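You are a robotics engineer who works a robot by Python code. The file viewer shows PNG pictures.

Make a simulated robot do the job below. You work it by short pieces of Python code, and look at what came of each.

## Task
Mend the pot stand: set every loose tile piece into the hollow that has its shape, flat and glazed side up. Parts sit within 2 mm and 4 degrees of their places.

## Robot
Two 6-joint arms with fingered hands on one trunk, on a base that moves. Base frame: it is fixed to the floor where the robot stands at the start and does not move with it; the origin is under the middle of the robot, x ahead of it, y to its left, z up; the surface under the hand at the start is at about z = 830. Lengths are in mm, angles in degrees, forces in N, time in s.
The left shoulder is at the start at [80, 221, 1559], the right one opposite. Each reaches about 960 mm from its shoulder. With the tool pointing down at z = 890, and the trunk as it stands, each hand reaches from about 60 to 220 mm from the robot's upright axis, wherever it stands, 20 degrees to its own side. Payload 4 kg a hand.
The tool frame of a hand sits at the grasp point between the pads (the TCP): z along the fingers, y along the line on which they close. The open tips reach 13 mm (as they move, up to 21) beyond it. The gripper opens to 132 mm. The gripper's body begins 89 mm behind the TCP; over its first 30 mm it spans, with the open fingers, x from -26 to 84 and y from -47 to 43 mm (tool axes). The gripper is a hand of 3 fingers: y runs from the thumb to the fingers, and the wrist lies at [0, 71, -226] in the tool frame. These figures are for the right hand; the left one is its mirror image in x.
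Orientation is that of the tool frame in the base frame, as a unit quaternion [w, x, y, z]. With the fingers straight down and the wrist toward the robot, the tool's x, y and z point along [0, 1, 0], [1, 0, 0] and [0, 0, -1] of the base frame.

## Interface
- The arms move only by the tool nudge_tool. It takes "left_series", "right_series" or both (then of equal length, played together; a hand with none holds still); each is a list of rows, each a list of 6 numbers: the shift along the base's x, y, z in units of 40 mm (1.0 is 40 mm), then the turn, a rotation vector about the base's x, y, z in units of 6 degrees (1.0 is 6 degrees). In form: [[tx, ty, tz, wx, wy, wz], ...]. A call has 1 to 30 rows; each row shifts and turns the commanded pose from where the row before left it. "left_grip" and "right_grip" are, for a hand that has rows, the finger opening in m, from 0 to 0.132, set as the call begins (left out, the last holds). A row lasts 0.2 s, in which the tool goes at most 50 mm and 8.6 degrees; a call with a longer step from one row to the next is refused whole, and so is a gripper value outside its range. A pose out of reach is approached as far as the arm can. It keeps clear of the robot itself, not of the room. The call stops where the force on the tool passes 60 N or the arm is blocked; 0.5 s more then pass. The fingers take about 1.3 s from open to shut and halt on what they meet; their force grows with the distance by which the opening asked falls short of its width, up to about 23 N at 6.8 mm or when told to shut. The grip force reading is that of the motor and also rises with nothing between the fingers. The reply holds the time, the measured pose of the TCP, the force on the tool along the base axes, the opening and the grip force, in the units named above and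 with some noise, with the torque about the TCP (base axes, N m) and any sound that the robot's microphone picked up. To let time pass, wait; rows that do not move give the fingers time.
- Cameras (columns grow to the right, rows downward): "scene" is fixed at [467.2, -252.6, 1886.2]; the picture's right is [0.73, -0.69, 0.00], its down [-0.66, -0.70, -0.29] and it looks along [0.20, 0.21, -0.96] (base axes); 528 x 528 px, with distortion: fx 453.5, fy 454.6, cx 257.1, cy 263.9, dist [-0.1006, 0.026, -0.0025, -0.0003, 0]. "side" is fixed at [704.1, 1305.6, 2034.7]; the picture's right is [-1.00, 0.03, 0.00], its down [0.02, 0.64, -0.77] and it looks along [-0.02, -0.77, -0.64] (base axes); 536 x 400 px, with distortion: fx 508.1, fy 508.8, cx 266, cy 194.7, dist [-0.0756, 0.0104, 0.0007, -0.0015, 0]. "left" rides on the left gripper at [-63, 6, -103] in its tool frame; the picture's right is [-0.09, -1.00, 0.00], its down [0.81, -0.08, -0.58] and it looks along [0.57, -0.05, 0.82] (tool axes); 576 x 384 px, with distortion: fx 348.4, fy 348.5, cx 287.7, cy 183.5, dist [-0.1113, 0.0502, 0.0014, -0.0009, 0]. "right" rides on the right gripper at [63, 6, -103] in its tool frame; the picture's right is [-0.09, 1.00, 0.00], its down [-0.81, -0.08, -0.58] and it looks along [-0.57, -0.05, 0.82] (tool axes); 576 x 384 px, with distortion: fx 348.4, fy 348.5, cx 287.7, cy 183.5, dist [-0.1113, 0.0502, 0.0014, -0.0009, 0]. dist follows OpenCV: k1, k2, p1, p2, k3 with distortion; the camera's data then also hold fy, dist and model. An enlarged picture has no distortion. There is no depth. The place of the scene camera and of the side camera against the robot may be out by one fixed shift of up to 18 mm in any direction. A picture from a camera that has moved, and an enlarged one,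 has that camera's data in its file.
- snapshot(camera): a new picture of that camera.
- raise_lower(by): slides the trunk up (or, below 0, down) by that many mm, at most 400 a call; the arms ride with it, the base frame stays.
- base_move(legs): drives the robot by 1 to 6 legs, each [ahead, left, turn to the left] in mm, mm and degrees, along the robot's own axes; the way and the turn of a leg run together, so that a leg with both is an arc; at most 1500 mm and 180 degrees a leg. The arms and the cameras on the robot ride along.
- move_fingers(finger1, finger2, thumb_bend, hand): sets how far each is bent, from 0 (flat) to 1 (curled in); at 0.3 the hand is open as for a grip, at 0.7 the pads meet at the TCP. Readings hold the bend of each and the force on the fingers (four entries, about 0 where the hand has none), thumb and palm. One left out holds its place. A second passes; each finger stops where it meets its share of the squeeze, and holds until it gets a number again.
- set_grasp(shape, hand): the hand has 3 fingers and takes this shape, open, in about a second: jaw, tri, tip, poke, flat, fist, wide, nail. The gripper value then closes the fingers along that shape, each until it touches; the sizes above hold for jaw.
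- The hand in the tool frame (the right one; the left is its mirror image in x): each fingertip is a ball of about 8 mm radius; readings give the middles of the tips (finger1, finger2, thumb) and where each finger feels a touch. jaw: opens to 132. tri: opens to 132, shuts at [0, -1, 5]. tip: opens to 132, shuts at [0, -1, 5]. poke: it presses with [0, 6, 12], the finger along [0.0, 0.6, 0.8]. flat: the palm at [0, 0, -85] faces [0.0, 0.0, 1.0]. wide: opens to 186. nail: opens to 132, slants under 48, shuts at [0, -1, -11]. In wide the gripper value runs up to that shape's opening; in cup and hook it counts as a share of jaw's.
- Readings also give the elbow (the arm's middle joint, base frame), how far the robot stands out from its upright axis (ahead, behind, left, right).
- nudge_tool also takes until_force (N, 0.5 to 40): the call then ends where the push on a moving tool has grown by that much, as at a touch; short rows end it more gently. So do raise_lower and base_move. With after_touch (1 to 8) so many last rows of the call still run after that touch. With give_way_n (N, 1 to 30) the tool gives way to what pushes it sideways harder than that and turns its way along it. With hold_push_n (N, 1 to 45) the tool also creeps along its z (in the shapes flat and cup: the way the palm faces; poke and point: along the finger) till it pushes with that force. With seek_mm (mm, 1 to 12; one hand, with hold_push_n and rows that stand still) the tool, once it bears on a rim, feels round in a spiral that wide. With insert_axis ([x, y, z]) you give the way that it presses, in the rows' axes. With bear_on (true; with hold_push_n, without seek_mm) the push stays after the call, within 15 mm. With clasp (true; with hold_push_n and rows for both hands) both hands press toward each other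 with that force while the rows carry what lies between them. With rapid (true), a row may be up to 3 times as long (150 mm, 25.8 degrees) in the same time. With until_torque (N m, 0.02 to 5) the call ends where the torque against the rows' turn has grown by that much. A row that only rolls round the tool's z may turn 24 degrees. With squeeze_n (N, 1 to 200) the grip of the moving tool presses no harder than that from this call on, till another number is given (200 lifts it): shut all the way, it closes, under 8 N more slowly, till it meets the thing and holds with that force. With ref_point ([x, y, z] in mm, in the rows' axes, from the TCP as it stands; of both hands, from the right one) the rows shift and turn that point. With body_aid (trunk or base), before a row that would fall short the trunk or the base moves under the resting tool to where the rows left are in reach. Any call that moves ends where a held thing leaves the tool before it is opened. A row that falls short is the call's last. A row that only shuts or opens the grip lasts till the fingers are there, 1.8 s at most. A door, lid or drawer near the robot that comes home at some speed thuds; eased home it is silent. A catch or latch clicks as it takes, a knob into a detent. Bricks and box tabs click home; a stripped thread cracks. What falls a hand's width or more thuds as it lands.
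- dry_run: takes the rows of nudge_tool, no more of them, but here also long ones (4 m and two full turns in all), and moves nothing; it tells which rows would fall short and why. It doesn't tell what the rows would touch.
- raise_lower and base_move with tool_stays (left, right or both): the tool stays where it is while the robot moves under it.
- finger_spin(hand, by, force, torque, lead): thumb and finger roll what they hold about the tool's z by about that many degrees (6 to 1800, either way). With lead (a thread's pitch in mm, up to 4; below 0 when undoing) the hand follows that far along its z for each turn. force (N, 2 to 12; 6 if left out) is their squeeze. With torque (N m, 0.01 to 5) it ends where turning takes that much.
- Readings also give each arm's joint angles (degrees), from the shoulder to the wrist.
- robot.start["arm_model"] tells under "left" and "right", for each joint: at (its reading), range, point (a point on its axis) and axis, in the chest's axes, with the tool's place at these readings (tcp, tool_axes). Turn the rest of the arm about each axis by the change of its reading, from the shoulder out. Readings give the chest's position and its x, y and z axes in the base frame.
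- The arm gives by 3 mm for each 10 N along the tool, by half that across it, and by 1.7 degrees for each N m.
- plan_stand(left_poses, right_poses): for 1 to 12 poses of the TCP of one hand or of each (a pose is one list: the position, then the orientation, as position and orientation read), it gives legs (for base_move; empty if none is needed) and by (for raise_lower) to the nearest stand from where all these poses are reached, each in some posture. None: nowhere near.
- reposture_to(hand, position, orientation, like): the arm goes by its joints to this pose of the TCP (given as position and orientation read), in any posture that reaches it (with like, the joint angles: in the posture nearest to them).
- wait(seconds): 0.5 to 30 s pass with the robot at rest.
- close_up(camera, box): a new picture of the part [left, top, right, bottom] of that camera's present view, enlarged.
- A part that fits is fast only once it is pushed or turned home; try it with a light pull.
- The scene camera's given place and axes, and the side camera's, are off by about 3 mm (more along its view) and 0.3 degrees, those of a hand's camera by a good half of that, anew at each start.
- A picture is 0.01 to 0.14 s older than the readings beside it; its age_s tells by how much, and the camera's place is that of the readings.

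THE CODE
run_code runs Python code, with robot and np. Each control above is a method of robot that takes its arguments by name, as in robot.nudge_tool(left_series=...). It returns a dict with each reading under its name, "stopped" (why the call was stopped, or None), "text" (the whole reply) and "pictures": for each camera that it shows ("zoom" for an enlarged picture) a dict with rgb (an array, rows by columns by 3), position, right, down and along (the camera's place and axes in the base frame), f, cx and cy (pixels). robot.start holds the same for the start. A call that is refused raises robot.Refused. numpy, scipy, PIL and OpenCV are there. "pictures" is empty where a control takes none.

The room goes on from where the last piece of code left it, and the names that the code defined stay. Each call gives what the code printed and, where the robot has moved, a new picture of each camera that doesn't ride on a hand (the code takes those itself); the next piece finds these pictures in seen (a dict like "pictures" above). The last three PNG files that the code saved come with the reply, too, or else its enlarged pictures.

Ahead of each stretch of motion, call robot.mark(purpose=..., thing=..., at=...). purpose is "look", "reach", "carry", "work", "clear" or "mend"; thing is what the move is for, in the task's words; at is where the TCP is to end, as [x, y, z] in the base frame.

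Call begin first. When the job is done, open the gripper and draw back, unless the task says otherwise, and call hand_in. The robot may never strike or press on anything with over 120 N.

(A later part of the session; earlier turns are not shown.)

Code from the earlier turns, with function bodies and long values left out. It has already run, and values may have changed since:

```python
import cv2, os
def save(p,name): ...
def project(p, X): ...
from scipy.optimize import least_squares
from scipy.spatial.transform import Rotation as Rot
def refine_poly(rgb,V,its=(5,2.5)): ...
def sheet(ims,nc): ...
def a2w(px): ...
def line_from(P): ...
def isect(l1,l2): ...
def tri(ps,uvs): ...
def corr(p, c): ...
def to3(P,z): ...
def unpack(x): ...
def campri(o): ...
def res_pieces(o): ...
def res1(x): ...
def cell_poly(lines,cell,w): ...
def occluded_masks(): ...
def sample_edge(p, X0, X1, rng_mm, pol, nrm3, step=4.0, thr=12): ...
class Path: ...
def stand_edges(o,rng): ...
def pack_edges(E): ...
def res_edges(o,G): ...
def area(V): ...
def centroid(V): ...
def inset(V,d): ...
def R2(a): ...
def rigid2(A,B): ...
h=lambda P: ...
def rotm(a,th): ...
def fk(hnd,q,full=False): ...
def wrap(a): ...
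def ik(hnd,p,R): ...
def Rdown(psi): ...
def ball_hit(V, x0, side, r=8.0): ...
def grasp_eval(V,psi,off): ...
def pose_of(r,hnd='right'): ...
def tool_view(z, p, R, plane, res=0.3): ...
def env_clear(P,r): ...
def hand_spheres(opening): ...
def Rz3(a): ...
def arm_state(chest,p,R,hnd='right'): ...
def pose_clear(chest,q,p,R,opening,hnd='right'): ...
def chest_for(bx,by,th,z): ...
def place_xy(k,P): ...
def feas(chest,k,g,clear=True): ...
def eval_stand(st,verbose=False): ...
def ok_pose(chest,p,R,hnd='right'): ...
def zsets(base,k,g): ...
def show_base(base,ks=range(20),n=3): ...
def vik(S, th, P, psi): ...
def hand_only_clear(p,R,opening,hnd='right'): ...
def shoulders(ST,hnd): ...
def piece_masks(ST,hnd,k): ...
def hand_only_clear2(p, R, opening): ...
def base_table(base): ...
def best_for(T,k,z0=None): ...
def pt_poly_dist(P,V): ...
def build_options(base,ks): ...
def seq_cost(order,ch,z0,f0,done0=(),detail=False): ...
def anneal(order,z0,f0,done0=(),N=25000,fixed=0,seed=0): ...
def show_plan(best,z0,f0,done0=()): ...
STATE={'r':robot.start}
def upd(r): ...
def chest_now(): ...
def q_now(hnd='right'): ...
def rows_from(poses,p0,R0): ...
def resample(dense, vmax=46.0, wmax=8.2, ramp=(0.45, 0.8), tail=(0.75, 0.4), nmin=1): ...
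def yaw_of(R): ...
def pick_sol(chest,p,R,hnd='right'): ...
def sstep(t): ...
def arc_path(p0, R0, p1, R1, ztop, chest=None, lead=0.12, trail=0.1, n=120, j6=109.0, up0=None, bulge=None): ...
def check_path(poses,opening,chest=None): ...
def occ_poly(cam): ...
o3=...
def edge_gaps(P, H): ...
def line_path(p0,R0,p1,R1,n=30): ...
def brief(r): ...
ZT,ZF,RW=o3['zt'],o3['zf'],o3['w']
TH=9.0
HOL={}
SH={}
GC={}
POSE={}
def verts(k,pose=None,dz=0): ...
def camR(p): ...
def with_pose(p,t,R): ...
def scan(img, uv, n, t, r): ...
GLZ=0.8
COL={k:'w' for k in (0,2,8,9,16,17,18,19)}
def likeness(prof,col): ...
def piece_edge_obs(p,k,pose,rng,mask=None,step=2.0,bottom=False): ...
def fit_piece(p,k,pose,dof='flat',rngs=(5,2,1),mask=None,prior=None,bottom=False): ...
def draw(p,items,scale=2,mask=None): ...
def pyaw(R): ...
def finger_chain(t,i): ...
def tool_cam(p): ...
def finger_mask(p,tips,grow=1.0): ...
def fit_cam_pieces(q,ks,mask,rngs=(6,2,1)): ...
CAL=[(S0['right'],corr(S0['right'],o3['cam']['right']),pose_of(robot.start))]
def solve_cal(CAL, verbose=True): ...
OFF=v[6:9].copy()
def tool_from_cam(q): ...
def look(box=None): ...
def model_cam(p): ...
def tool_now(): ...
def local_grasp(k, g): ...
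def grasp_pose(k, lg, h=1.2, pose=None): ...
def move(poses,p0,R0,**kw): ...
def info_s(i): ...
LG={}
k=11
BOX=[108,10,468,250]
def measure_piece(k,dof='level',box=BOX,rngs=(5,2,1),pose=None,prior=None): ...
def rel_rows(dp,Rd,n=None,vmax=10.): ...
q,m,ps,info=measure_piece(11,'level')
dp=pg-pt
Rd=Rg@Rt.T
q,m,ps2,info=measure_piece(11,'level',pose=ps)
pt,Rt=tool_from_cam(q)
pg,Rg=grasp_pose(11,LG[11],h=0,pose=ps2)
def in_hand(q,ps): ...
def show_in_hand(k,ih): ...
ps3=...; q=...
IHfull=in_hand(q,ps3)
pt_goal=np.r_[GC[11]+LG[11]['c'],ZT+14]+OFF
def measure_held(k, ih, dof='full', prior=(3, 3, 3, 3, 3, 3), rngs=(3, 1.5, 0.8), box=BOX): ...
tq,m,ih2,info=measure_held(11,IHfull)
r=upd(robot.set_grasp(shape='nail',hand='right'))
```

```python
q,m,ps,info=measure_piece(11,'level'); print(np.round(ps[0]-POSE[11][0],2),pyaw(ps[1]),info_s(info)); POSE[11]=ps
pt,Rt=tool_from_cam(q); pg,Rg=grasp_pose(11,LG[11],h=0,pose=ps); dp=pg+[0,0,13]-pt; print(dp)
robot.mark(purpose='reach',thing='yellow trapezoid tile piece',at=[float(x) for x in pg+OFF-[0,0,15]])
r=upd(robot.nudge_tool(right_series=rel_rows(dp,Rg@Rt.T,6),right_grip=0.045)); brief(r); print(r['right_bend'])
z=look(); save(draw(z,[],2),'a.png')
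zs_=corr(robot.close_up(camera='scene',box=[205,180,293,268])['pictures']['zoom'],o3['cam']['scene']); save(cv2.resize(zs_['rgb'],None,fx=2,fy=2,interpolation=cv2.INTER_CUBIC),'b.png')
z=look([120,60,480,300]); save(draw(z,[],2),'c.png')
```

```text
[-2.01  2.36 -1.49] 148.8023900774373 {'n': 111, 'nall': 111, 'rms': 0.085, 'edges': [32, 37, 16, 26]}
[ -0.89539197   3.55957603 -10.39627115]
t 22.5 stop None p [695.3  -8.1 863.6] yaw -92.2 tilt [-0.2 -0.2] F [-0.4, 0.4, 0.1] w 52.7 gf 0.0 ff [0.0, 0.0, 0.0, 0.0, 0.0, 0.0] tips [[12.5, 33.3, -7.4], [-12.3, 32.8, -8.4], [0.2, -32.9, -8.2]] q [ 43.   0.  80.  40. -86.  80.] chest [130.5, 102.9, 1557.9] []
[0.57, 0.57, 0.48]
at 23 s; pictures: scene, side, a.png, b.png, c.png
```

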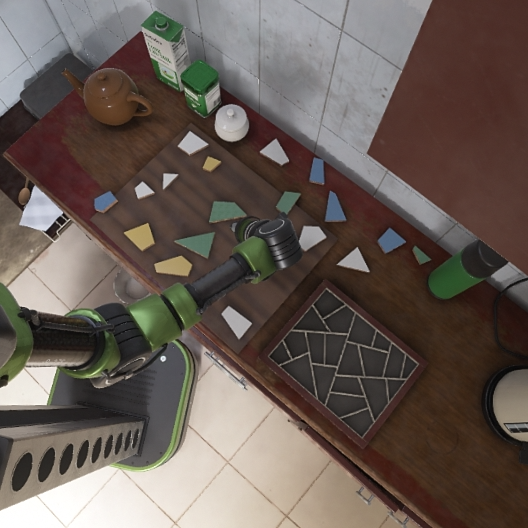

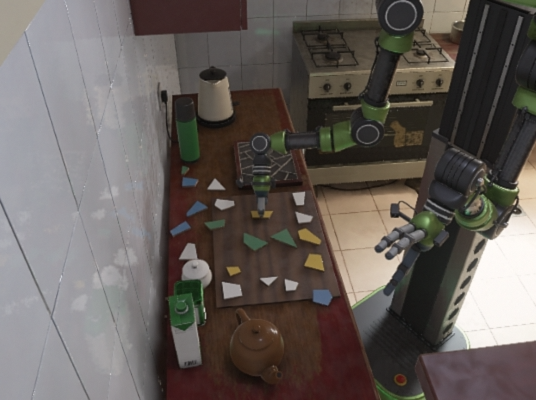

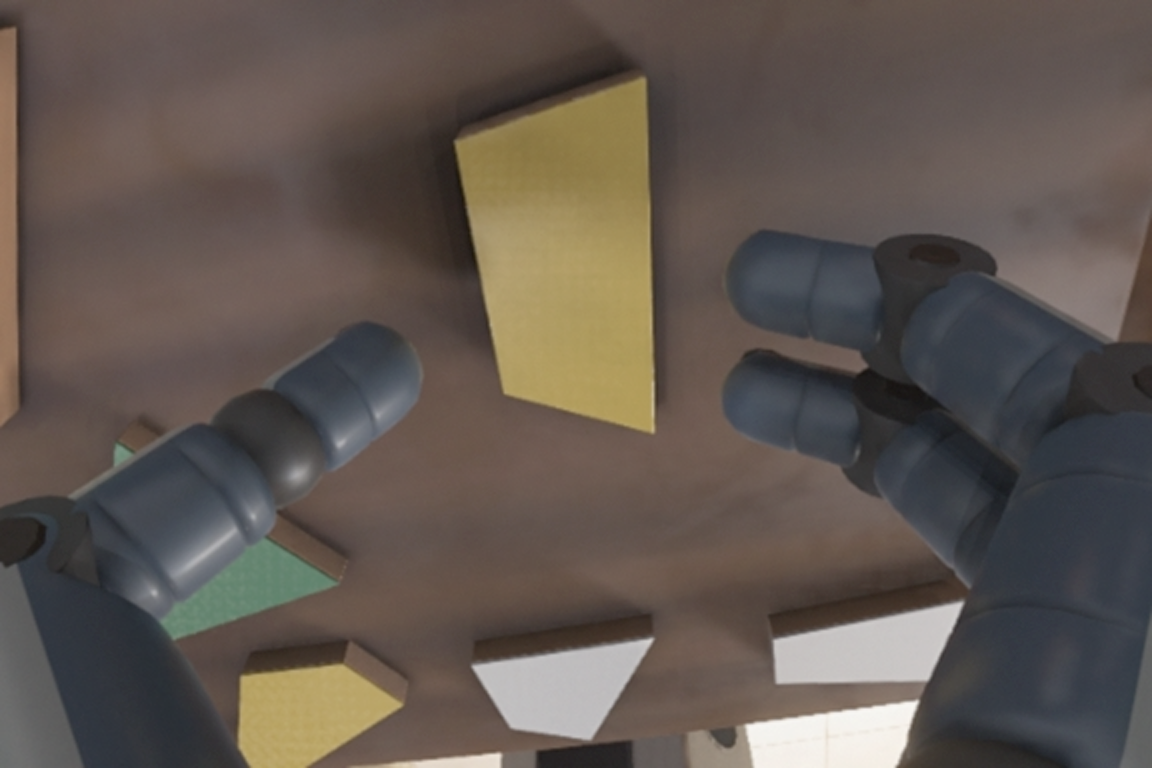

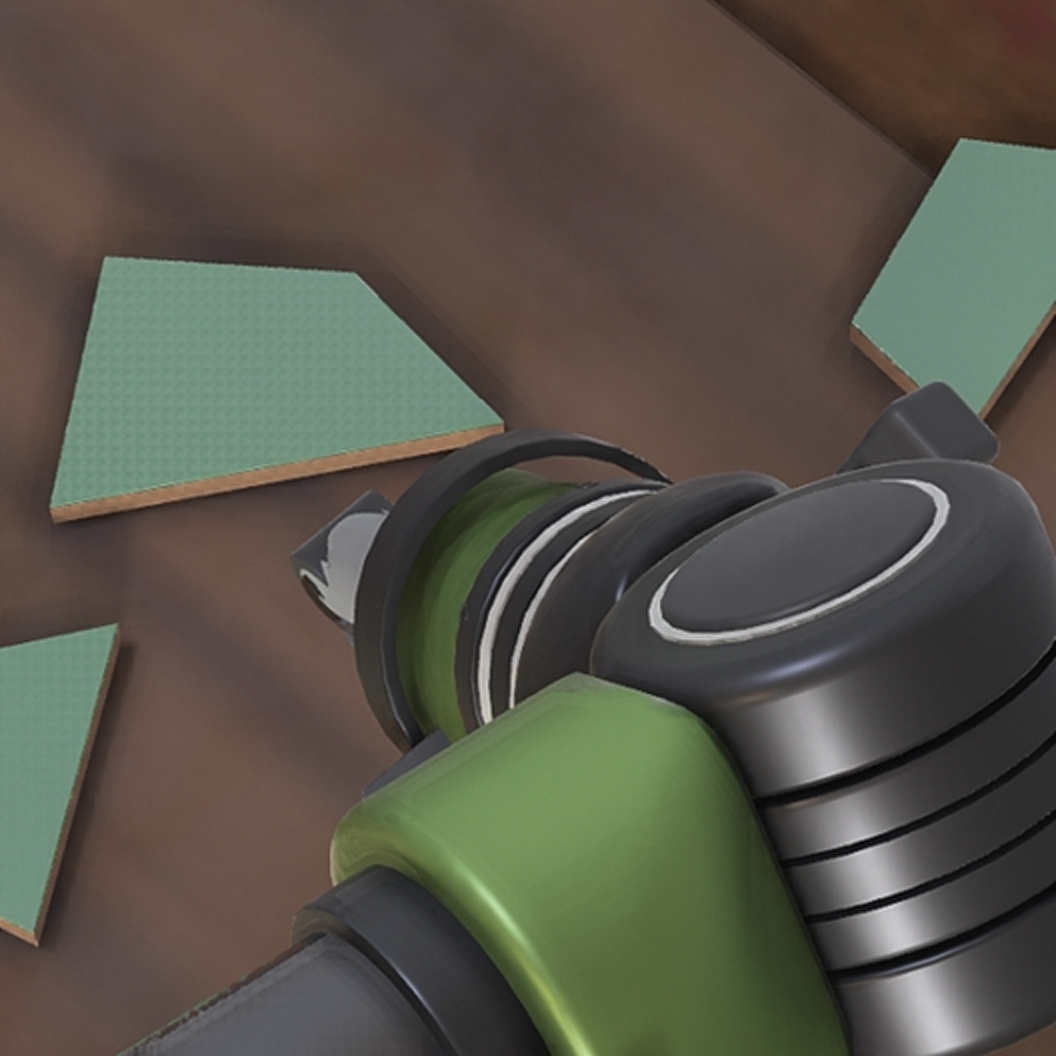

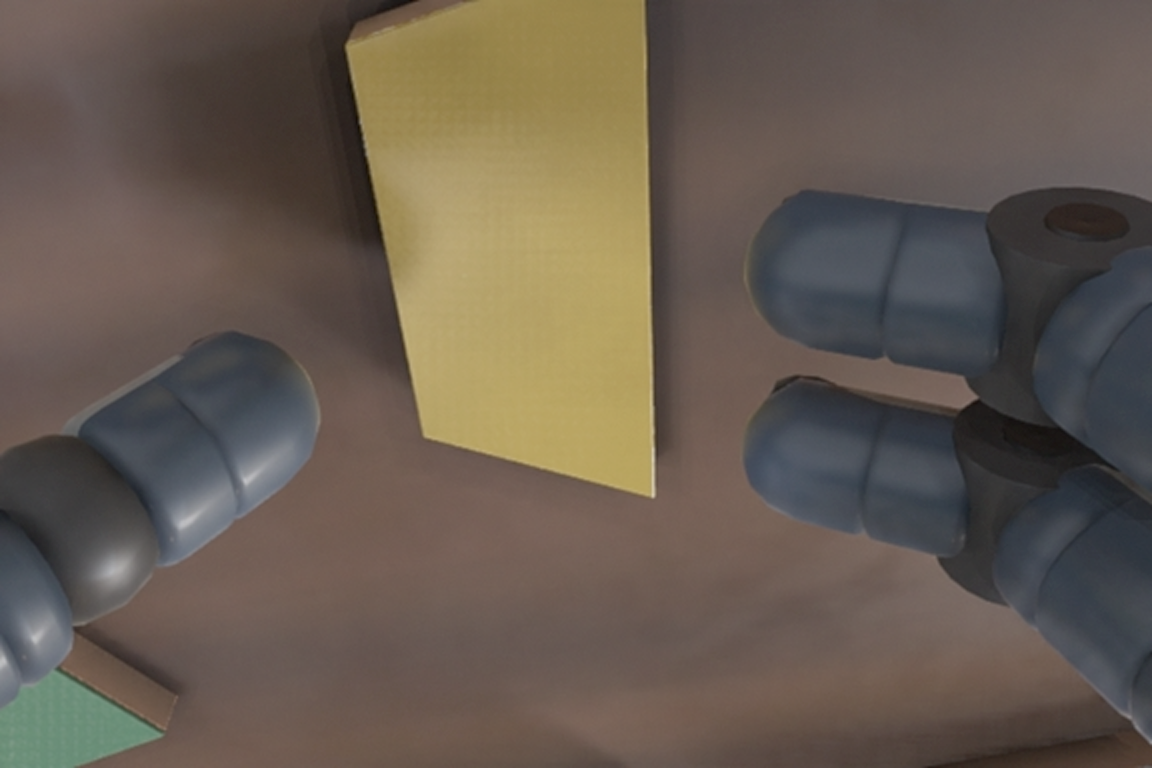

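```python
q,m,ps,info=measure_piece(11,'level'); pt,Rt=tool_from_cam(q); pg,Rg=grasp_pose(11,LG[11],h=0,pose=ps); dp=pg-[0,0,11]-pt; print(dp,info_s(info))
rows=rel_rows(dp+[0,0,3],Rg@Rt.T,2)+[[0,0,-0.04,0,0,0]]*5
r=upd(robot.nudge_tool(right_series=rows,until_force=3)); brief(r)
q,m,ps2,info=measure_piece(11,'level',pose=ps); show_in_hand(11,in_hand(q,ps2))
r=upd(robot.nudge_tool(right_series=[[0,0,0,0,0,0]],right_grip=0.0,squeeze_n=5,hold_push_n=3)); brief(r); print(r.get('right_mean force'))
q,m,ps3,info=measure_piece(11,'level',pose=ps2); IH=in_hand(q,ps3); show_in_hand(11,IH); print(info_s(info))
tq,m,IHfull,info=measure_held(11,IH); show_in_hand(11,IHfull)
save(draw(q,[(verts(k,ps3),(255,0,0))],2,m),'a.png')
```

```text
[  0.75217534   0.33299409 -24.16876218] {'n': 111, 'nall': 111, 'rms': 0.086, 'edges': [32, 37, 16, 26]}
t 25.1 stop None p [696.1  -6.5 835.5] yaw -92.4 tilt [-0.1  0.6] F [-0.3, -1.3, 2.8] w 44.8 gf 0.2 ff [0.0, 0.1, 0.1, 0.0, 1.9, 0.0] tips [[11.7, 30.3, -11.3], [-11.8, 29.9, -11.3], [0.3, -30.9, -11.7]] q [ 43.   3.  73.  40. -82.  77.] chest [130.4, 102.9, 1557.9] [('right_touch', [None, None, [4.0, -30.9, -2.7]])]
grasp point in tool [-1.11  0.3  -9.94] turn [ 0.05  0.53 -0.16]
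t 26.5 stop None p [696.1  -6.6 835.3] yaw -92.4 tilt [0.  0.6] F [0.9, -0.1, 2.8] w 30.2 gf 4.9 ff [2.2, 2.2, 0.0, 0.0, 6.0, 0.1] tips [[12.0, 22.0, -10.5], [-11.9, 21.9, -10.9], [-0.7, -24.3, -12.9]] q [ 43.   3.  73.  40. -82.  77.] chest [130.5, 103.0, 1557.8] [('right_touch', [[11.4, 16.0, -11.1], [-11.5, 16.0, -11.5], [1.7, -19.0, -8.0]])]
None
grasp point in tool [ -1.32  -0.35 -10.18] turn [ 0.    0.51 -0.25]
{'n': 69, 'nall': 72, 'rms': 0.062, 'edges': [32, 17, 0, 20]}
grasp point in tool [ -1.38  -0.31 -10.11] turn [ 1.02  0.23 -0.23]
at 27 s; pictures: scene, side, a.png
```

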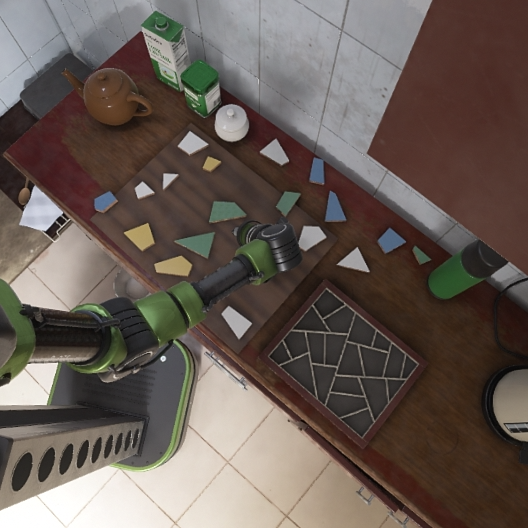

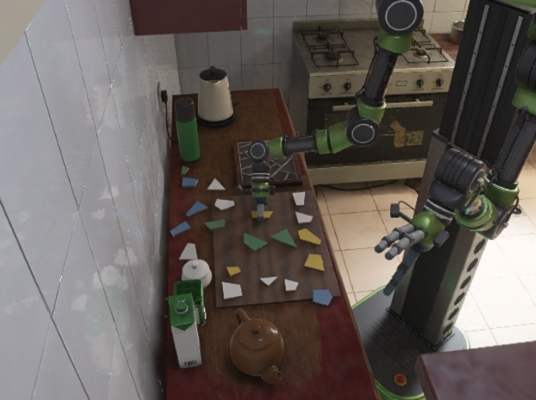

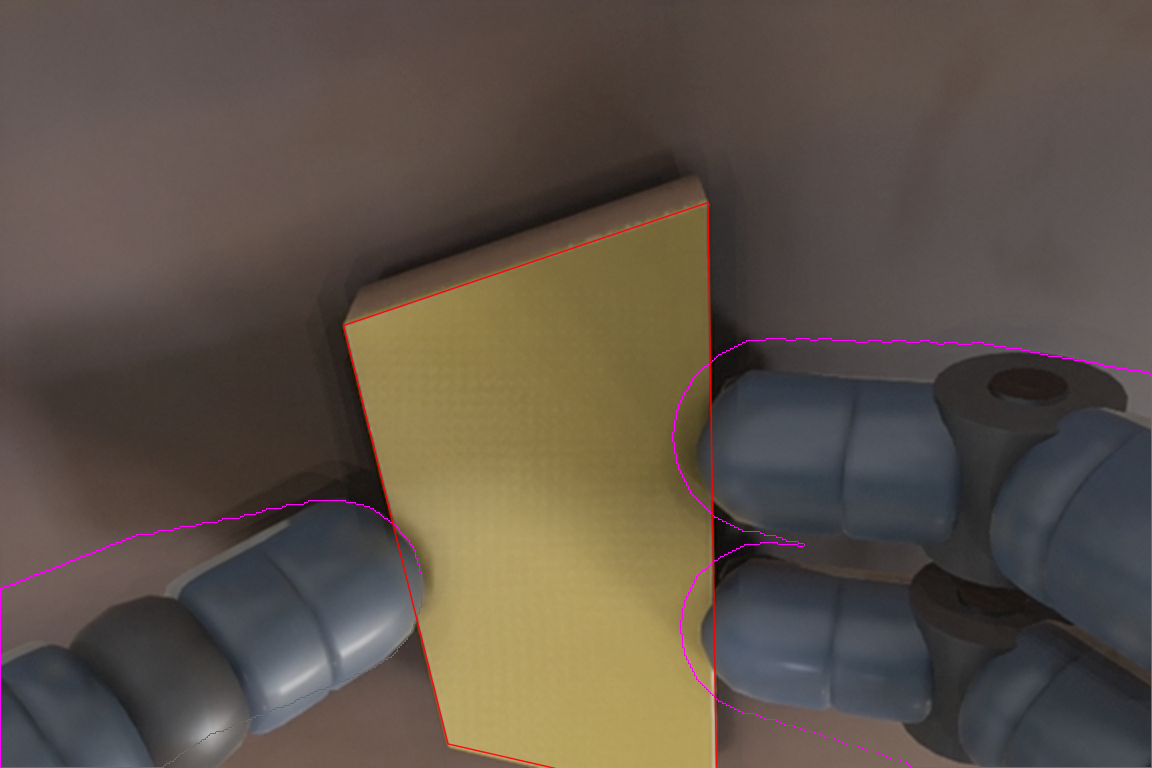

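```python
BOX=[93,40,483,300]
robot.mark(purpose='carry',thing='yellow trapezoid tile piece',at=[float(x) for x in pt_goal-[0,0,14]])
r=upd(robot.nudge_tool(right_series=[[0,0,0.1,0,0,0],[0,0,0.2,0,0,0]])); brief(r)
tq,m,ih2,info=measure_held(11,IHfull,box=BOX); show_in_hand(11,ih2); print(info_s(info))
save(draw(tq,[(verts(11,ih2),(255,0,0))],2,m),'a.png')
```

```text
t 27.5 stop None p [696.2  -7.8 847.9] yaw -92.4 tilt [-0.1  0.6] F [0.6, -0.8, -0.9] w 29.5 gf 4.6 ff [2.1, 2.1, 0.1, 0.0, 4.0, 0.1] tips [[12.0, 22.0, -10.5], [-11.9, 21.9, -10.9], [-0.7, -24.3, -12.9]] q [ 43.   2.  76.  40. -84.  78.] chest [130.4, 102.9, 1557.9] [('right_touch', [[12.2, 15.9, -11.2], [-11.2, 15.9, -10.9], [0.2, -16.9, -9.5]])]
grasp point in tool [-1.23 -0.49 -9.85] turn [-1.22 -0.23 -0.24]
{'n': 84, 'nall': 86, 'rms': 0.058, 'edges': [30, 19, 16, 19]}
at 27 s; pictures: scene, side, a.png
```

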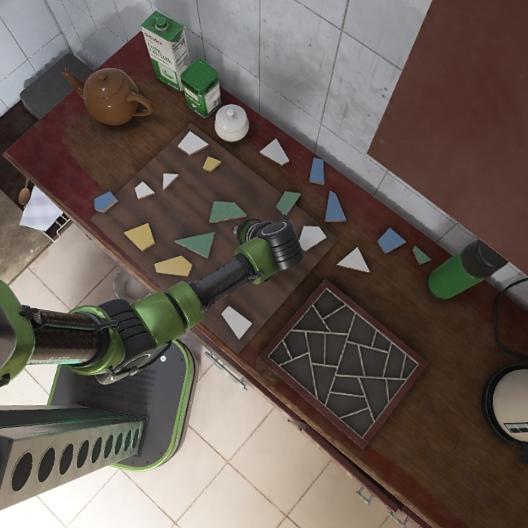

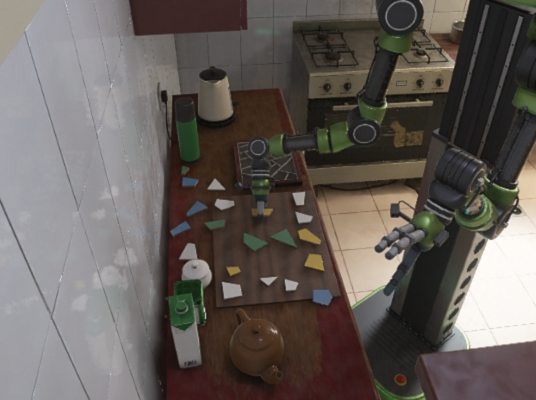

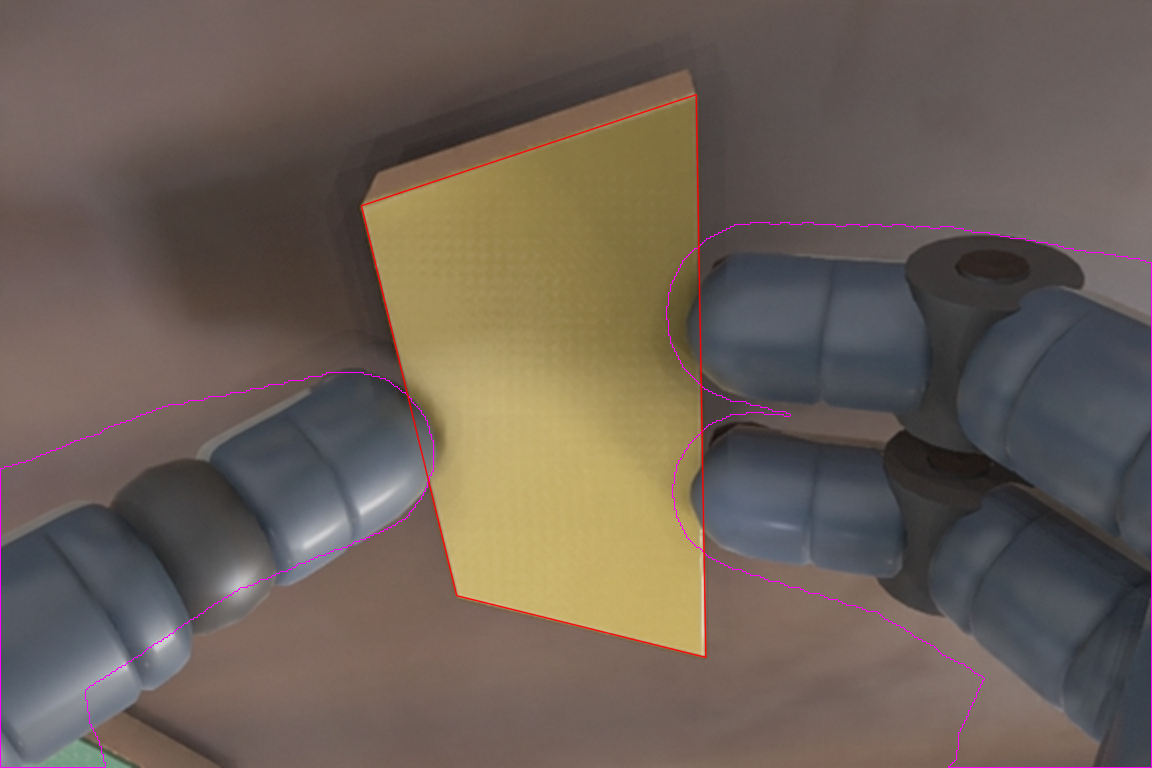

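```python
r=upd(robot.wait(seconds=1.5)); brief(r)
tq,m,ih3,info=measure_held(11,ih2,box=BOX); show_in_hand(11,ih3); print(info_s(info))
save(draw(tq,[(verts(11,ih3),(255,0,0))],2,m),'a.png')
```

```text
t 29.0 stop None p [696.2  -7.7 847.9] yaw -92.4 tilt [-0.1  0.6] F [-0.1, -0.3, -0.7] w 29.5 gf 5.3 ff [2.1, 2.1, 0.1, 0.0, 3.9, 0.0] tips [[12.0, 22.0, -10.5], [-11.9, 21.9, -10.9], [-0.7, -24.3, -12.9]] q [ 43.   2.  76.  40. -84.  78.] chest [130.6, 102.9, 1557.9] [('right_touch', [[12.4, 15.5, -11.1], [-11.4, 15.8, -12.0], [0.2, -16.3, -9.4]])]
grasp point in tool [  1.01  -0.52 -10.44] turn [ 0.09 -2.76  0.  ]
{'n': 60, 'nall': 69, 'rms': 0.074, 'edges': [16, 18, 16, 10]}
at 29 s; pictures: scene, side, a.png
```

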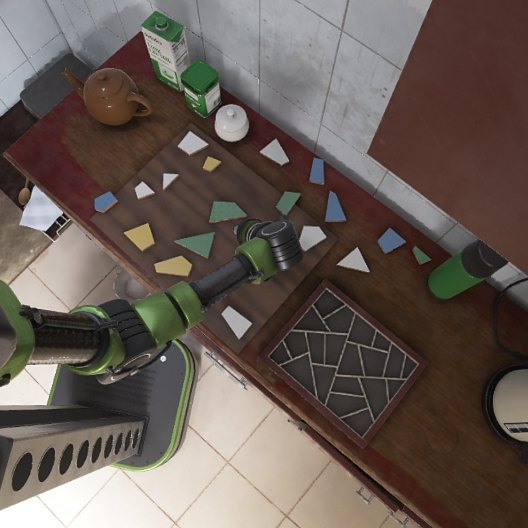

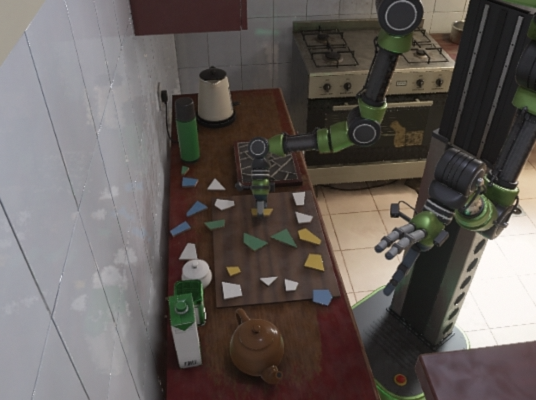

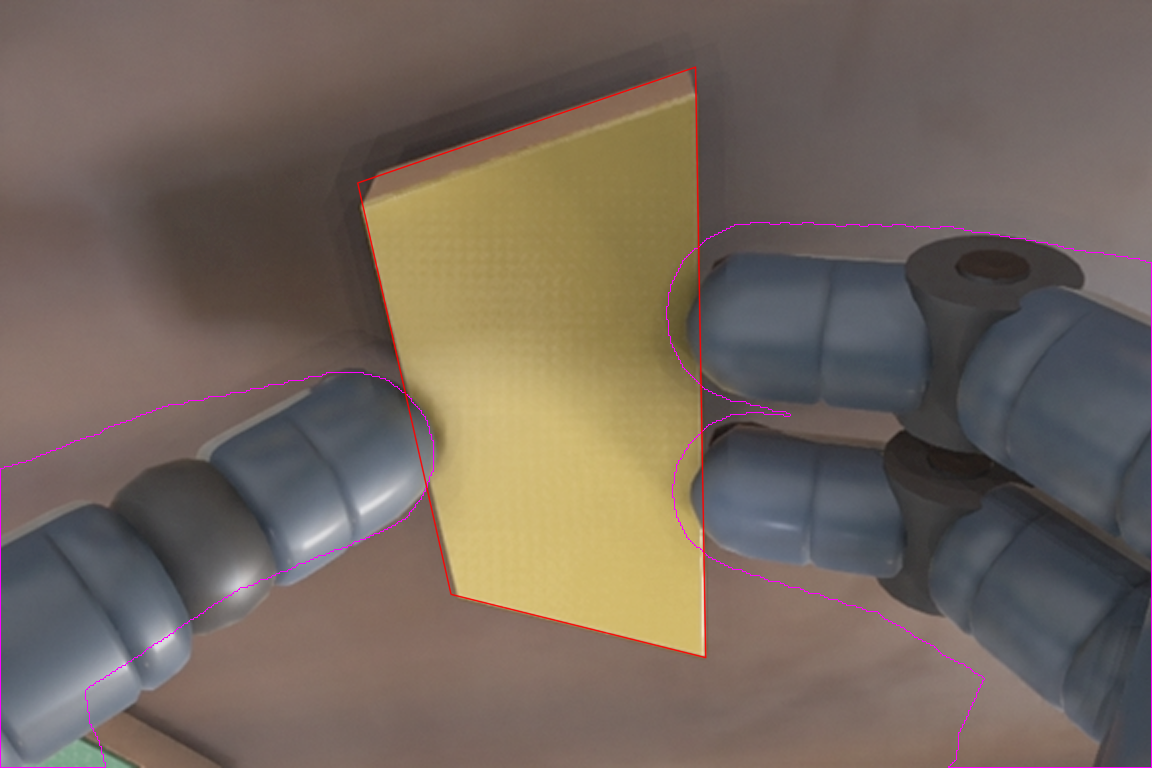

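```python
def likeness_face(prof,col):
    R_,G_,B_=prof[...,0],prof[...,1],prof[...,2]
    return {'w':B_-0.62*R_,'y':(G_-0.72*R_)*2.0-0.15*B_,'b':B_-0.62*R_,'g':(G_-0.78*R_)*1.5}[col]
def piece_edge_obs(p,k,pose,rng,mask=None,step=2.0,bottom=False):
    img=p['rgb'].astype(np.float32); H,W=img.shape[:2]; t,R=pose; V=SH[k]; sg=np.sign(area(V)); out=[]
    cam=R.T@(p['position']-t); pxmm=p['f']/np.linalg.norm(cam)
    for i in range(len(V)):
        a,b=V[i],V[(i+1)%len(V)]; L=np.linalg.norm(b-a); d=(b-a)/L; nn=sg*np.array([d[1],-d[0]])
        face=nn@(cam[:2]-a)/cam[2]; facing=face>0.015; ss=np.arange(2.0,L-1.9,step)
        for lev in ([-GLZ]+([-TH] if bottom and face>0.2 else []) if facing else [0.]):
            Pl=to3(a+ss[:,None]*d,lev); X=Pl@R.T+t; dd=X-p['position']; zz=dd@p['along']
            if zz.min()<20 or (np.hypot(dd@p['right'],dd@p['down'])/zz).max()>1.6: continue
            uv=project(p,X); tt=project(p,X+R@np.r_[d,0]*0.5)-uv; tt/=np.linalg.norm(tt,axis=1)[:,None]; n=np.c_[tt[:,1],-tt[:,0]]
            n*=np.sign(((project(p,X+R@np.r_[nn,0]*0.5)-uv)*n).sum(1))[:,None]
            r_=max(rng*pxmm,1.5); ok=(uv[:,0]>3)&(uv[:,0]<W-4)&(uv[:,1]>3)&(uv[:,1]<H-4)
            if not ok.any(): continue
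            ts,prof=scan(img,uv,n,tt,r_)
            lk=prof[...,0]*1.2-prof[...,2]*0.6 if lev<-2 else likeness_face(prof,COL[k]) if (facing or rng>1.6) else likeness(prof,COL[k])
            g=lk[:,:-8]-lk[:,8:]; tg=ts[4:-4]; j=g.argmax(1)
            for m in np.where(ok)[0]:
                jj=j[m]
                if g[m,jj]<9 or jj<2 or jj>len(tg)-3: continue
                lo=max(jj-5,0); hi=min(jj+6,len(tg)); w=np.clip(g[m,lo:hi]-0.6*g[m,jj],0,None); e=uv[m]+n[m]*(w@tg[lo:hi]/w.sum())
                if mask is not None and any(mask[int(np.clip(round(z_[1]),0,H-1)),int(np.clip(round(z_[0]),0,W-1))] for z_ in (e,e+2*n[m],e-2*n[m],uv[m])): continue
                out.append((Pl[m],e,n[m],i,lev))
    return out
tq,m,ih3,info=measure_held(11,ih2,box=BOX); show_in_hand(11,ih3); print(info_s(info))
for lev in (0,-GLZ,-TH): print('   ',lev,np.round(np.median([x for x,o in zip(info['res'],info['ob']) if o[4]==lev]),3))
PLACED={}
def hull_mask(q,P,m,grow=0):
    d=P-q['position']; zz=d@q['along']
    if zz.min()<15 or (np.hypot(d@q['right'],d@q['down'])/zz).min()>1.5: return
    P=np.vstack([P]+[P+(np.roll(P,-1,0)-P)*s for s in (0.33,0.66)]); d=P-q['position']; P=P[np.hypot(d@q['right'],d@q['down'])/(d@q['along'])<1.7]
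    h_=cv2.convexHull(np.round(np.clip(project(q,P),-3000,3000)).astype(np.int32)); cv2.fillConvexPoly(m,h_,1)
    if grow: cv2.polylines(m,[h_],True,1,2*grow+1)
def rib_obs(q,rng,mask,step=3.0):
    img=q['rgb'].astype(np.float32); H,W=img.shape[:2]; m2=mask.copy(); out=[]
    for k,ps in PLACED.items(): hull_mask(q,np.vstack([verts(k,ps),verts(k,ps,-3.4)]),m2)
    for k in range(20):
        V=HOL[k]; sg=np.sign(area(V))
        for i in range(len(V)):
            a,b=V[i],V[(i+1)%len(V)]; L=np.linalg.norm(b-a); d=(b-a)/L; nn=sg*np.array([d[1],-d[0]])   # nn points to the rib
            face=nn@(q['position'][:2]-a)/(q['position'][2]-ZT)
            if face<0.02 or L<12: continue     # only edges whose wall is hidden
            X=to3(a+np.arange(4,L-4,step)[:,None]*d,ZT); dd=X-q['position']; zz=dd@q['along']
            X=X[(zz>30)&(np.hypot(dd@q['right'],dd@q['down'])<1.3*zz)]
            if len(X)==0: continue
            uv=project(q,X); ok=(uv[:,0]>6)&(uv[:,0]<W-7)&(uv[:,1]>6)&(uv[:,1]<H-7); X=X[ok]; uv=uv[ok]
            if len(X)==0: continue
            tt=project(q,X+np.r_[d,0]*0.5)-uv; tt/=np.linalg.norm(tt,axis=1)[:,None]; n=np.c_[tt[:,1],-tt[:,0]]
            sc=((project(q,X+np.r_[nn,0]*0.5)-uv)*n).sum(1)*2; n*=np.sign(sc)[:,None]
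            ts,prof=scan(img,uv,n,tt,max(rng*q['f']/np.linalg.norm(X.mean(0)-q['position']),1.2)); lk=prof[...,1]*0.5+prof[...,2]*0.5
            g=lk[:,8:]-lk[:,:-8]; tg=ts[4:-4]; j=g.argmax(1)
            for m in range(len(X)):
                jj=j[m]
                if g[m,jj]<12 or jj<2 or jj>len(tg)-3: continue
                lo=max(jj-5,0); hi=min(jj+6,len(tg)); w=np.clip(g[m,lo:hi]-0.6*g[m,jj],0,None); e=uv[m]+n[m]*(w@tg[lo:hi]/w.sum())
                if any(m2[int(np.clip(round(z_[1]),0,H-1)),int(np.clip(round(z_[0]),0,W-1))] for z_ in (uv[m],uv[m]+2*n[m])): continue
                out.append((X[m],e,n[m],k))
    return out
def fit_cam_stand(p,held=None,rngs=(2.5,1.2,0.7),use_tiles=True,skip=(),focus=None,q0=None):
    q0=model_cam(p) if q0 is None else with_pose(p,q0['position'],camR(q0)); mask=finger_mask(p,STATE['r']['right_fingertips'],3.0)
    if held: hull_mask(tool_cam(p),np.vstack([verts(held[0],held[1]),verts(held[0],held[1],-TH)]),mask,3)
    # turn the camera about a point 130 mm ahead of it
    def mk(v):
        Rm=camR(q0); Rn=Rot.from_rotvec(np.radians(v[3:])).as_matrix()@Rm; return with_pose(q0,q0['position']+Rm[:,2]*130+v[:3]-Rn[:,2]*130,Rn)
    v=np.zeros(6)
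    for rng in rngs:
        qq=mk(v); ob=[o for o in rib_obs(qq,rng,mask) if o[3] not in skip]; wt=[1.0]*len(ob); nr=len(ob)
        if use_tiles:
            for k,ps in PLACED.items():
                if k in skip: continue
                for o in piece_edge_obs(qq,k,ps,rng,mask,step=4): ob.append((ps[1]@o[0]+ps[0],o[1],o[2],-1-k)); wt.append(0.6)
        X,e,n=[np.array([o[i] for o in ob]) for i in range(3)]; wt=np.array(wt); mm=np.linalg.norm(X-q0['position'],axis=1)/q0['f']
        if focus is not None: wt=wt/(1+(np.linalg.norm(X[:,:2]-focus,axis=1)/90)**2)
        f=lambda v: np.r_[((project(mk(v),X)-e)*n).sum(1)*mm*wt/0.12,v/np.array([1.5,1.5,1.5,0.25,0.25,0.25])]
        s_=least_squares(f,v,loss='soft_l1' if rng>2 else 'cauchy',f_scale=1.5); v=s_.x
    res=f(v)[:len(ob)]*0.12/wt; sd=np.sqrt(np.diag(np.linalg.inv(s_.jac.T@s_.jac)))
    return mk(v),dict(ribs=nr,tiles=len(ob)-nr,med=round(float(np.median(np.abs(res))),3),v=np.round(v,2),sd=np.round(sd[:3],2),ob=ob,res=res),mask
def place_pose(k,ih,zb):
    # tool pose (model frame) that holds the piece level over its hollow with its underside at zb
    t,R=ih; Rt=R.T; return np.r_[GC[k],zb+TH]-Rt@t,Rt
IH=ih3; k=11
p1,R1=place_pose(k,IH,ZT+12); p0,R0=tool_now()
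poses=resample(arc_path(p0,R0,p1+OFF,R1,890)); print(check_path(poses,45),yaw_of(R1)); rows=rows_from(poses,p0,R0)
print(robot.dry_run(right_series=rows[:30])['text'])
```

```text
grasp point in tool [-1.24 -0.49 -9.86] turn [-1.23 -0.2  -0.24]
{'n': 85, 'nall': 86, 'rms': 0.068, 'edges': [31, 19, 16, 19]}
    0 0.017
    -0.8 0.071
    -9.0 -0.071
{'n': 30, 'unreach': 0, 'margins': array([ 33.,  67.,  45., 122.,   6.,  31.]), 'clear': np.float64(88.8), 'tilt': np.float64(16.6)} 118.69809718255007
every row is in reach
right fingertips at the last pose, as now bent (base frame): [[728.0, -391.0, 873.0], [749.0, -380.0, 873.0], [761.0, -426.0, 875.0]]
at 29 s; pictures: scene, side, 184_zoom.png
```

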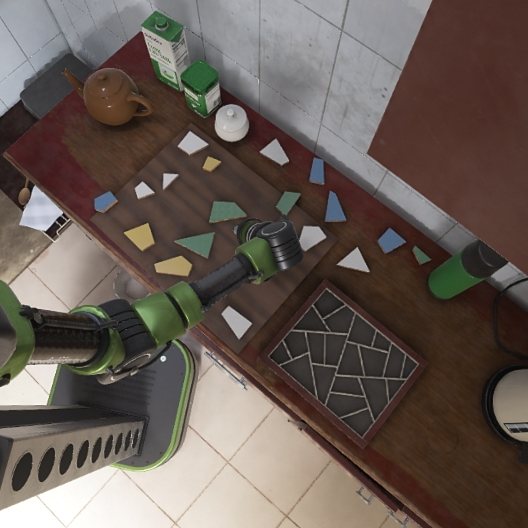

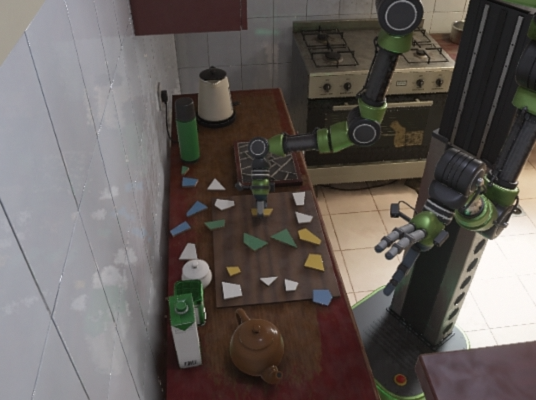

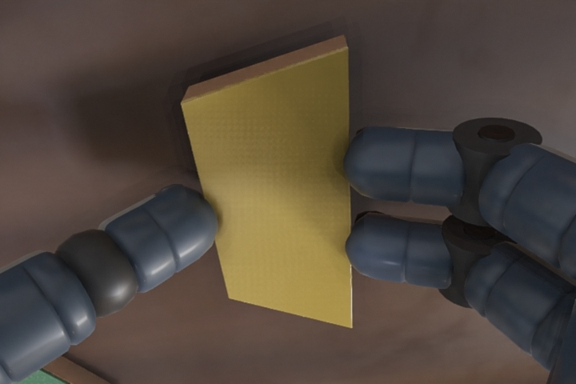

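```python
r=move(poses,p0,R0); brief(r); print('wanted',p1+OFF,yaw_of(R1))
tq,m,ih4,info=measure_held(11,IH,box=BOX); show_in_hand(11,ih4); print(info_s(info))
pic=look(); qe,inf,mask=fit_cam_stand(pic,(11,ih4),focus=GC[11]); print(info_s(inf))
pt,Rt=tool_from_cam(qe); ps=(Rt@ih4[0]+pt,Rt@ih4[1]); print('piece over hollow',np.round(ps[0]-np.r_[GC[11],ZT+TH],2),np.round(np.degrees(Rot.from_matrix(ps[1]).as_rotvec()),2))
def draw_stand(qe,inf,mask,extra=()):
    im=draw(qe,[(to3(HOL[j],ZT),(0,255,255)) for j in range(20)]+list(extra),2,mask)
    for o,rs in zip(inf['ob'],inf['res']): cv2.circle(im,(int(o[1][0]*2+0.5),int(o[1][1]*2+0.5)),2,(0,255,0) if abs(rs)<0.3 else (255,0,0),-1)
    return im
save(draw_stand(qe,inf,mask,[(verts(11,ps),(255,0,0))]),'a.png')
```

```text
t 35.4 stop None p [ 748.8 -405.   864.5] yaw 119.0 tilt [-1.1  0.1] F [-0.2, -0.2, 0.0] w 29.2 gf 4.8 ff [2.6, 1.8, 0.0, 0.0, 3.9, 0.0] tips [[12.0, 22.0, -10.5], [-11.9, 22.4, -9.6], [-0.7, -24.3, -12.9]] q [  74.   23.   49.  -26.  -36. -141.] chest [129.8, 102.1, 1558.9] [('right_touch', [[11.3, 15.3, -10.7], [-11.6, 15.5, -9.7], [0.3, -17.2, -9.7]])]
wanted [ 749.53470463 -407.5394685   862.22019997] 118.69809718255007
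grasp point in tool [-1.18 -0.2  -9.44] turn [-0.61  1.14 -0.39]
{'n': 82, 'nall': 86, 'rms': 0.068, 'edges': [32, 19, 16, 15]}
{'ribs': 40, 'tiles': 0, 'med': 0.034, 'v': array([ 2.13, -0.58, -0.46,  0.04,  0.03, -0.01]), 'sd': array([0.07, 0.09, 0.29])}
piece over hollow [-1.47  3.05 12.9 ] [-1.31  1.32  0.45]
at 35 s; pictures: scene, side, a.png
```

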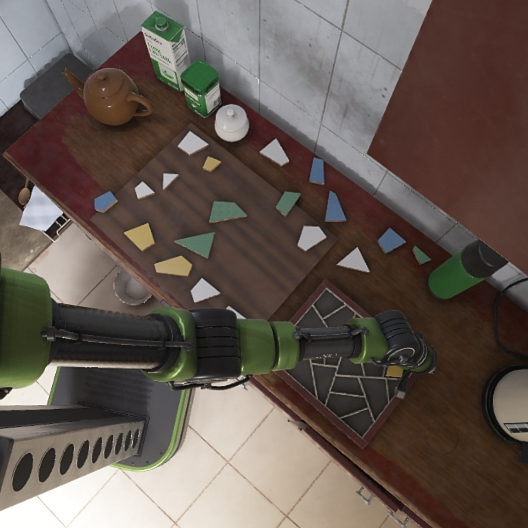

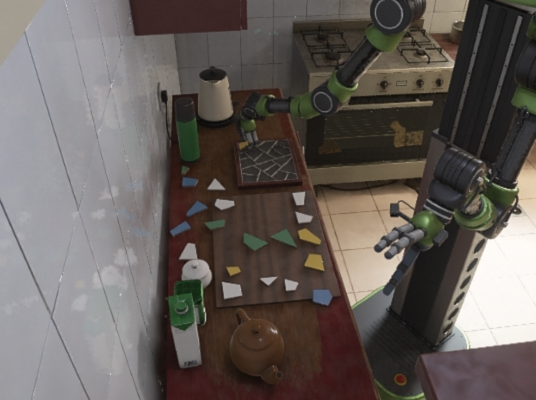

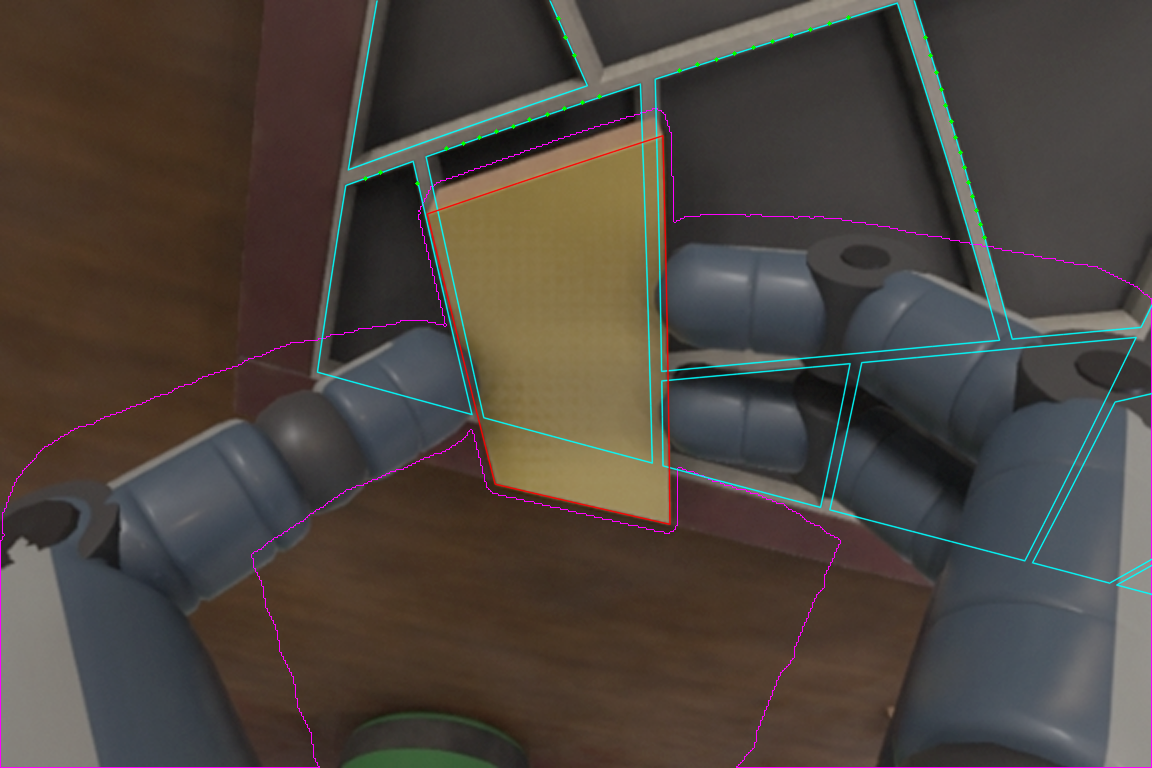

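```python
def finger_mask(p,tips,grow=1.0):
    q=tool_cam(p); H,W=p['rgb'].shape[:2]; m=np.zeros((H,W),np.uint8); C_=q['position']
    for i,t in enumerate(np.array(tips)):
        ch=finger_chain(t,i); ch[0]=(ch[0][0],8.0 if i<2 else 9.0); ch[3]=(ch[2][0]+(ch[3][0]-ch[2][0])*0.55,9.5)
        for (a,ra),(b,rb) in zip(ch[:-1],ch[1:]):
            for u in np.linspace(0,1,9):
                c=a+(b-a)*u; rr=ra+(rb-ra)*u+grow; v=c-C_; D=np.linalg.norm(v); v/=D
                e1=np.cross(v,[0,1,0]); e1/=np.linalg.norm(e1); e2=np.cross(v,e1); an=np.linspace(0,2*np.pi,20)[:,None]
                P=c+rr*D/np.sqrt(D*D-rr*rr)*(np.cos(an)*e1+np.sin(an)*e2)
                if ((P-C_)@q['along']).min()<10: continue
                cv2.fillConvexPoly(m,np.round(np.clip(project(q,P),-3000,3000)).astype(np.int32),1)
    return m
def gaps(k,ps):
    H=HOL[k]; E=np.roll(H,-1,0)-H; N=np.sign(area(H))*np.c_[-E[:,1],E[:,0]]/np.linalg.norm(E,axis=1)[:,None]; B=verts(k,ps,-TH)[:,:2]
    return np.array([((B-H[i])@N[i]).min() for i in range(len(H))])
def over_hollow(k,ih,show=True):
    tq,m,ih,info=measure_held(k,ih,box=BOX); pic=look(); qe,inf,mask=fit_cam_stand(pic,(k,ih),focus=GC[k])
    pt,Rt=tool_from_cam(qe); ps=(Rt@ih[0]+pt,Rt@ih[1])
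    if show:
        show_in_hand(k,ih); print('  ',info_s(info),info_s(inf))
        print('   piece over hollow',np.round(ps[0]-np.r_[GC[k],ZT+TH],2),np.round(np.degrees(Rot.from_matrix(ps[1]).as_rotvec()),2),'gaps',np.round(gaps(k,ps),2))
    return dict(ih=ih,ps=ps,pt=pt,Rt=Rt,qe=qe,inf=inf,mask=mask,pic=pic,info=info,tq=tq,m=m)
def correction(k,M,zb,tiltgain=0.6):
    ps=M['ps']; e=Rot.from_matrix(ps[1]).as_rotvec(); Rd=Rot.from_rotvec(-e*[tiltgain,tiltgain,1]).as_matrix()
    # bring the middle of the underside over the middle of the hollow
    b=ps[0]+ps[1]@[0,0,-TH]; newb=M['pt']+Rd@(b-M['pt']); return np.r_[GC[k],zb]-newb,Rd
M=over_hollow(11,ih4); CAL.append((M['pic'],M['qe'],pose_of(STATE['r'])))
dp,Rd=correction(11,M,ZT+2.5); print(dp)
r=upd(robot.nudge_tool(right_series=rel_rows(dp,Rd,3))); brief(r)
M=over_hollow(11,M['ih']); CAL.append((M['pic'],M['qe'],pose_of(STATE['r'])))
save(draw_stand(M['qe'],M['inf'],M['mask'],[(verts(11,M['ps']),(255,0,0))]),'a.png')
```

```text
grasp point in tool [-1.18 -0.2  -9.43] turn [-0.67  1.12 -0.39]
   {'n': 81, 'nall': 83, 'rms': 0.065, 'edges': [32, 19, 16, 14]} {'ribs': 40, 'tiles': 0, 'med': 0.034, 'v': array([ 2.13, -0.59, -0.45,  0.03,  0.03, -0.01]), 'sd': array([0.07, 0.09, 0.29])}
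   piece over hollow [-1.47  3.04 12.89] [-1.25  1.34  0.44] gaps [ 2.01 -2.1   2.88  4.58]
[  1.67297907  -2.83464133 -10.41957682]
t 36.4 stop None p [ 751.7 -410.   853. ] yaw 118.4 tilt [-0.6 -1.1] F [0.3, 0.3, -0.2] w 29.2 gf 4.6 ff [2.5, 1.8, 0.0, 0.1, 4.0, 0.0] tips [[12.0, 22.0, -10.5], [-11.9, 22.4, -9.6], [-0.7, -24.3, -12.9]] q [  75.   25.   44.  -27.  -33. -139.] chest [129.5, 102.3, 1558.9] [('right_touch', [[11.3, 16.6, -9.4], [-10.9, 16.2, -9.8], [0.0, -17.2, -9.6]])]
grasp point in tool [-1.21 -0.17 -9.4 ] turn [-0.36  1.21 -0.42]
   {'n': 84, 'nall': 84, 'rms': 0.069, 'edges': [32, 18, 16, 18]} {'ribs': 46, 'tiles': 0, 'med': 0.026, 'v': array([ 2.15, -1.95,  1.46, -0.04,  0.03, -0.11]), 'sd': array([0.06, 0.15, 0.45])}
   piece over hollow [ 0.64 -1.13  3.3 ] [-0.83  0.22 -0.03] gaps [1.1  2.87 0.99 0.09]
at 36 s; pictures: scene, side, a.png
```

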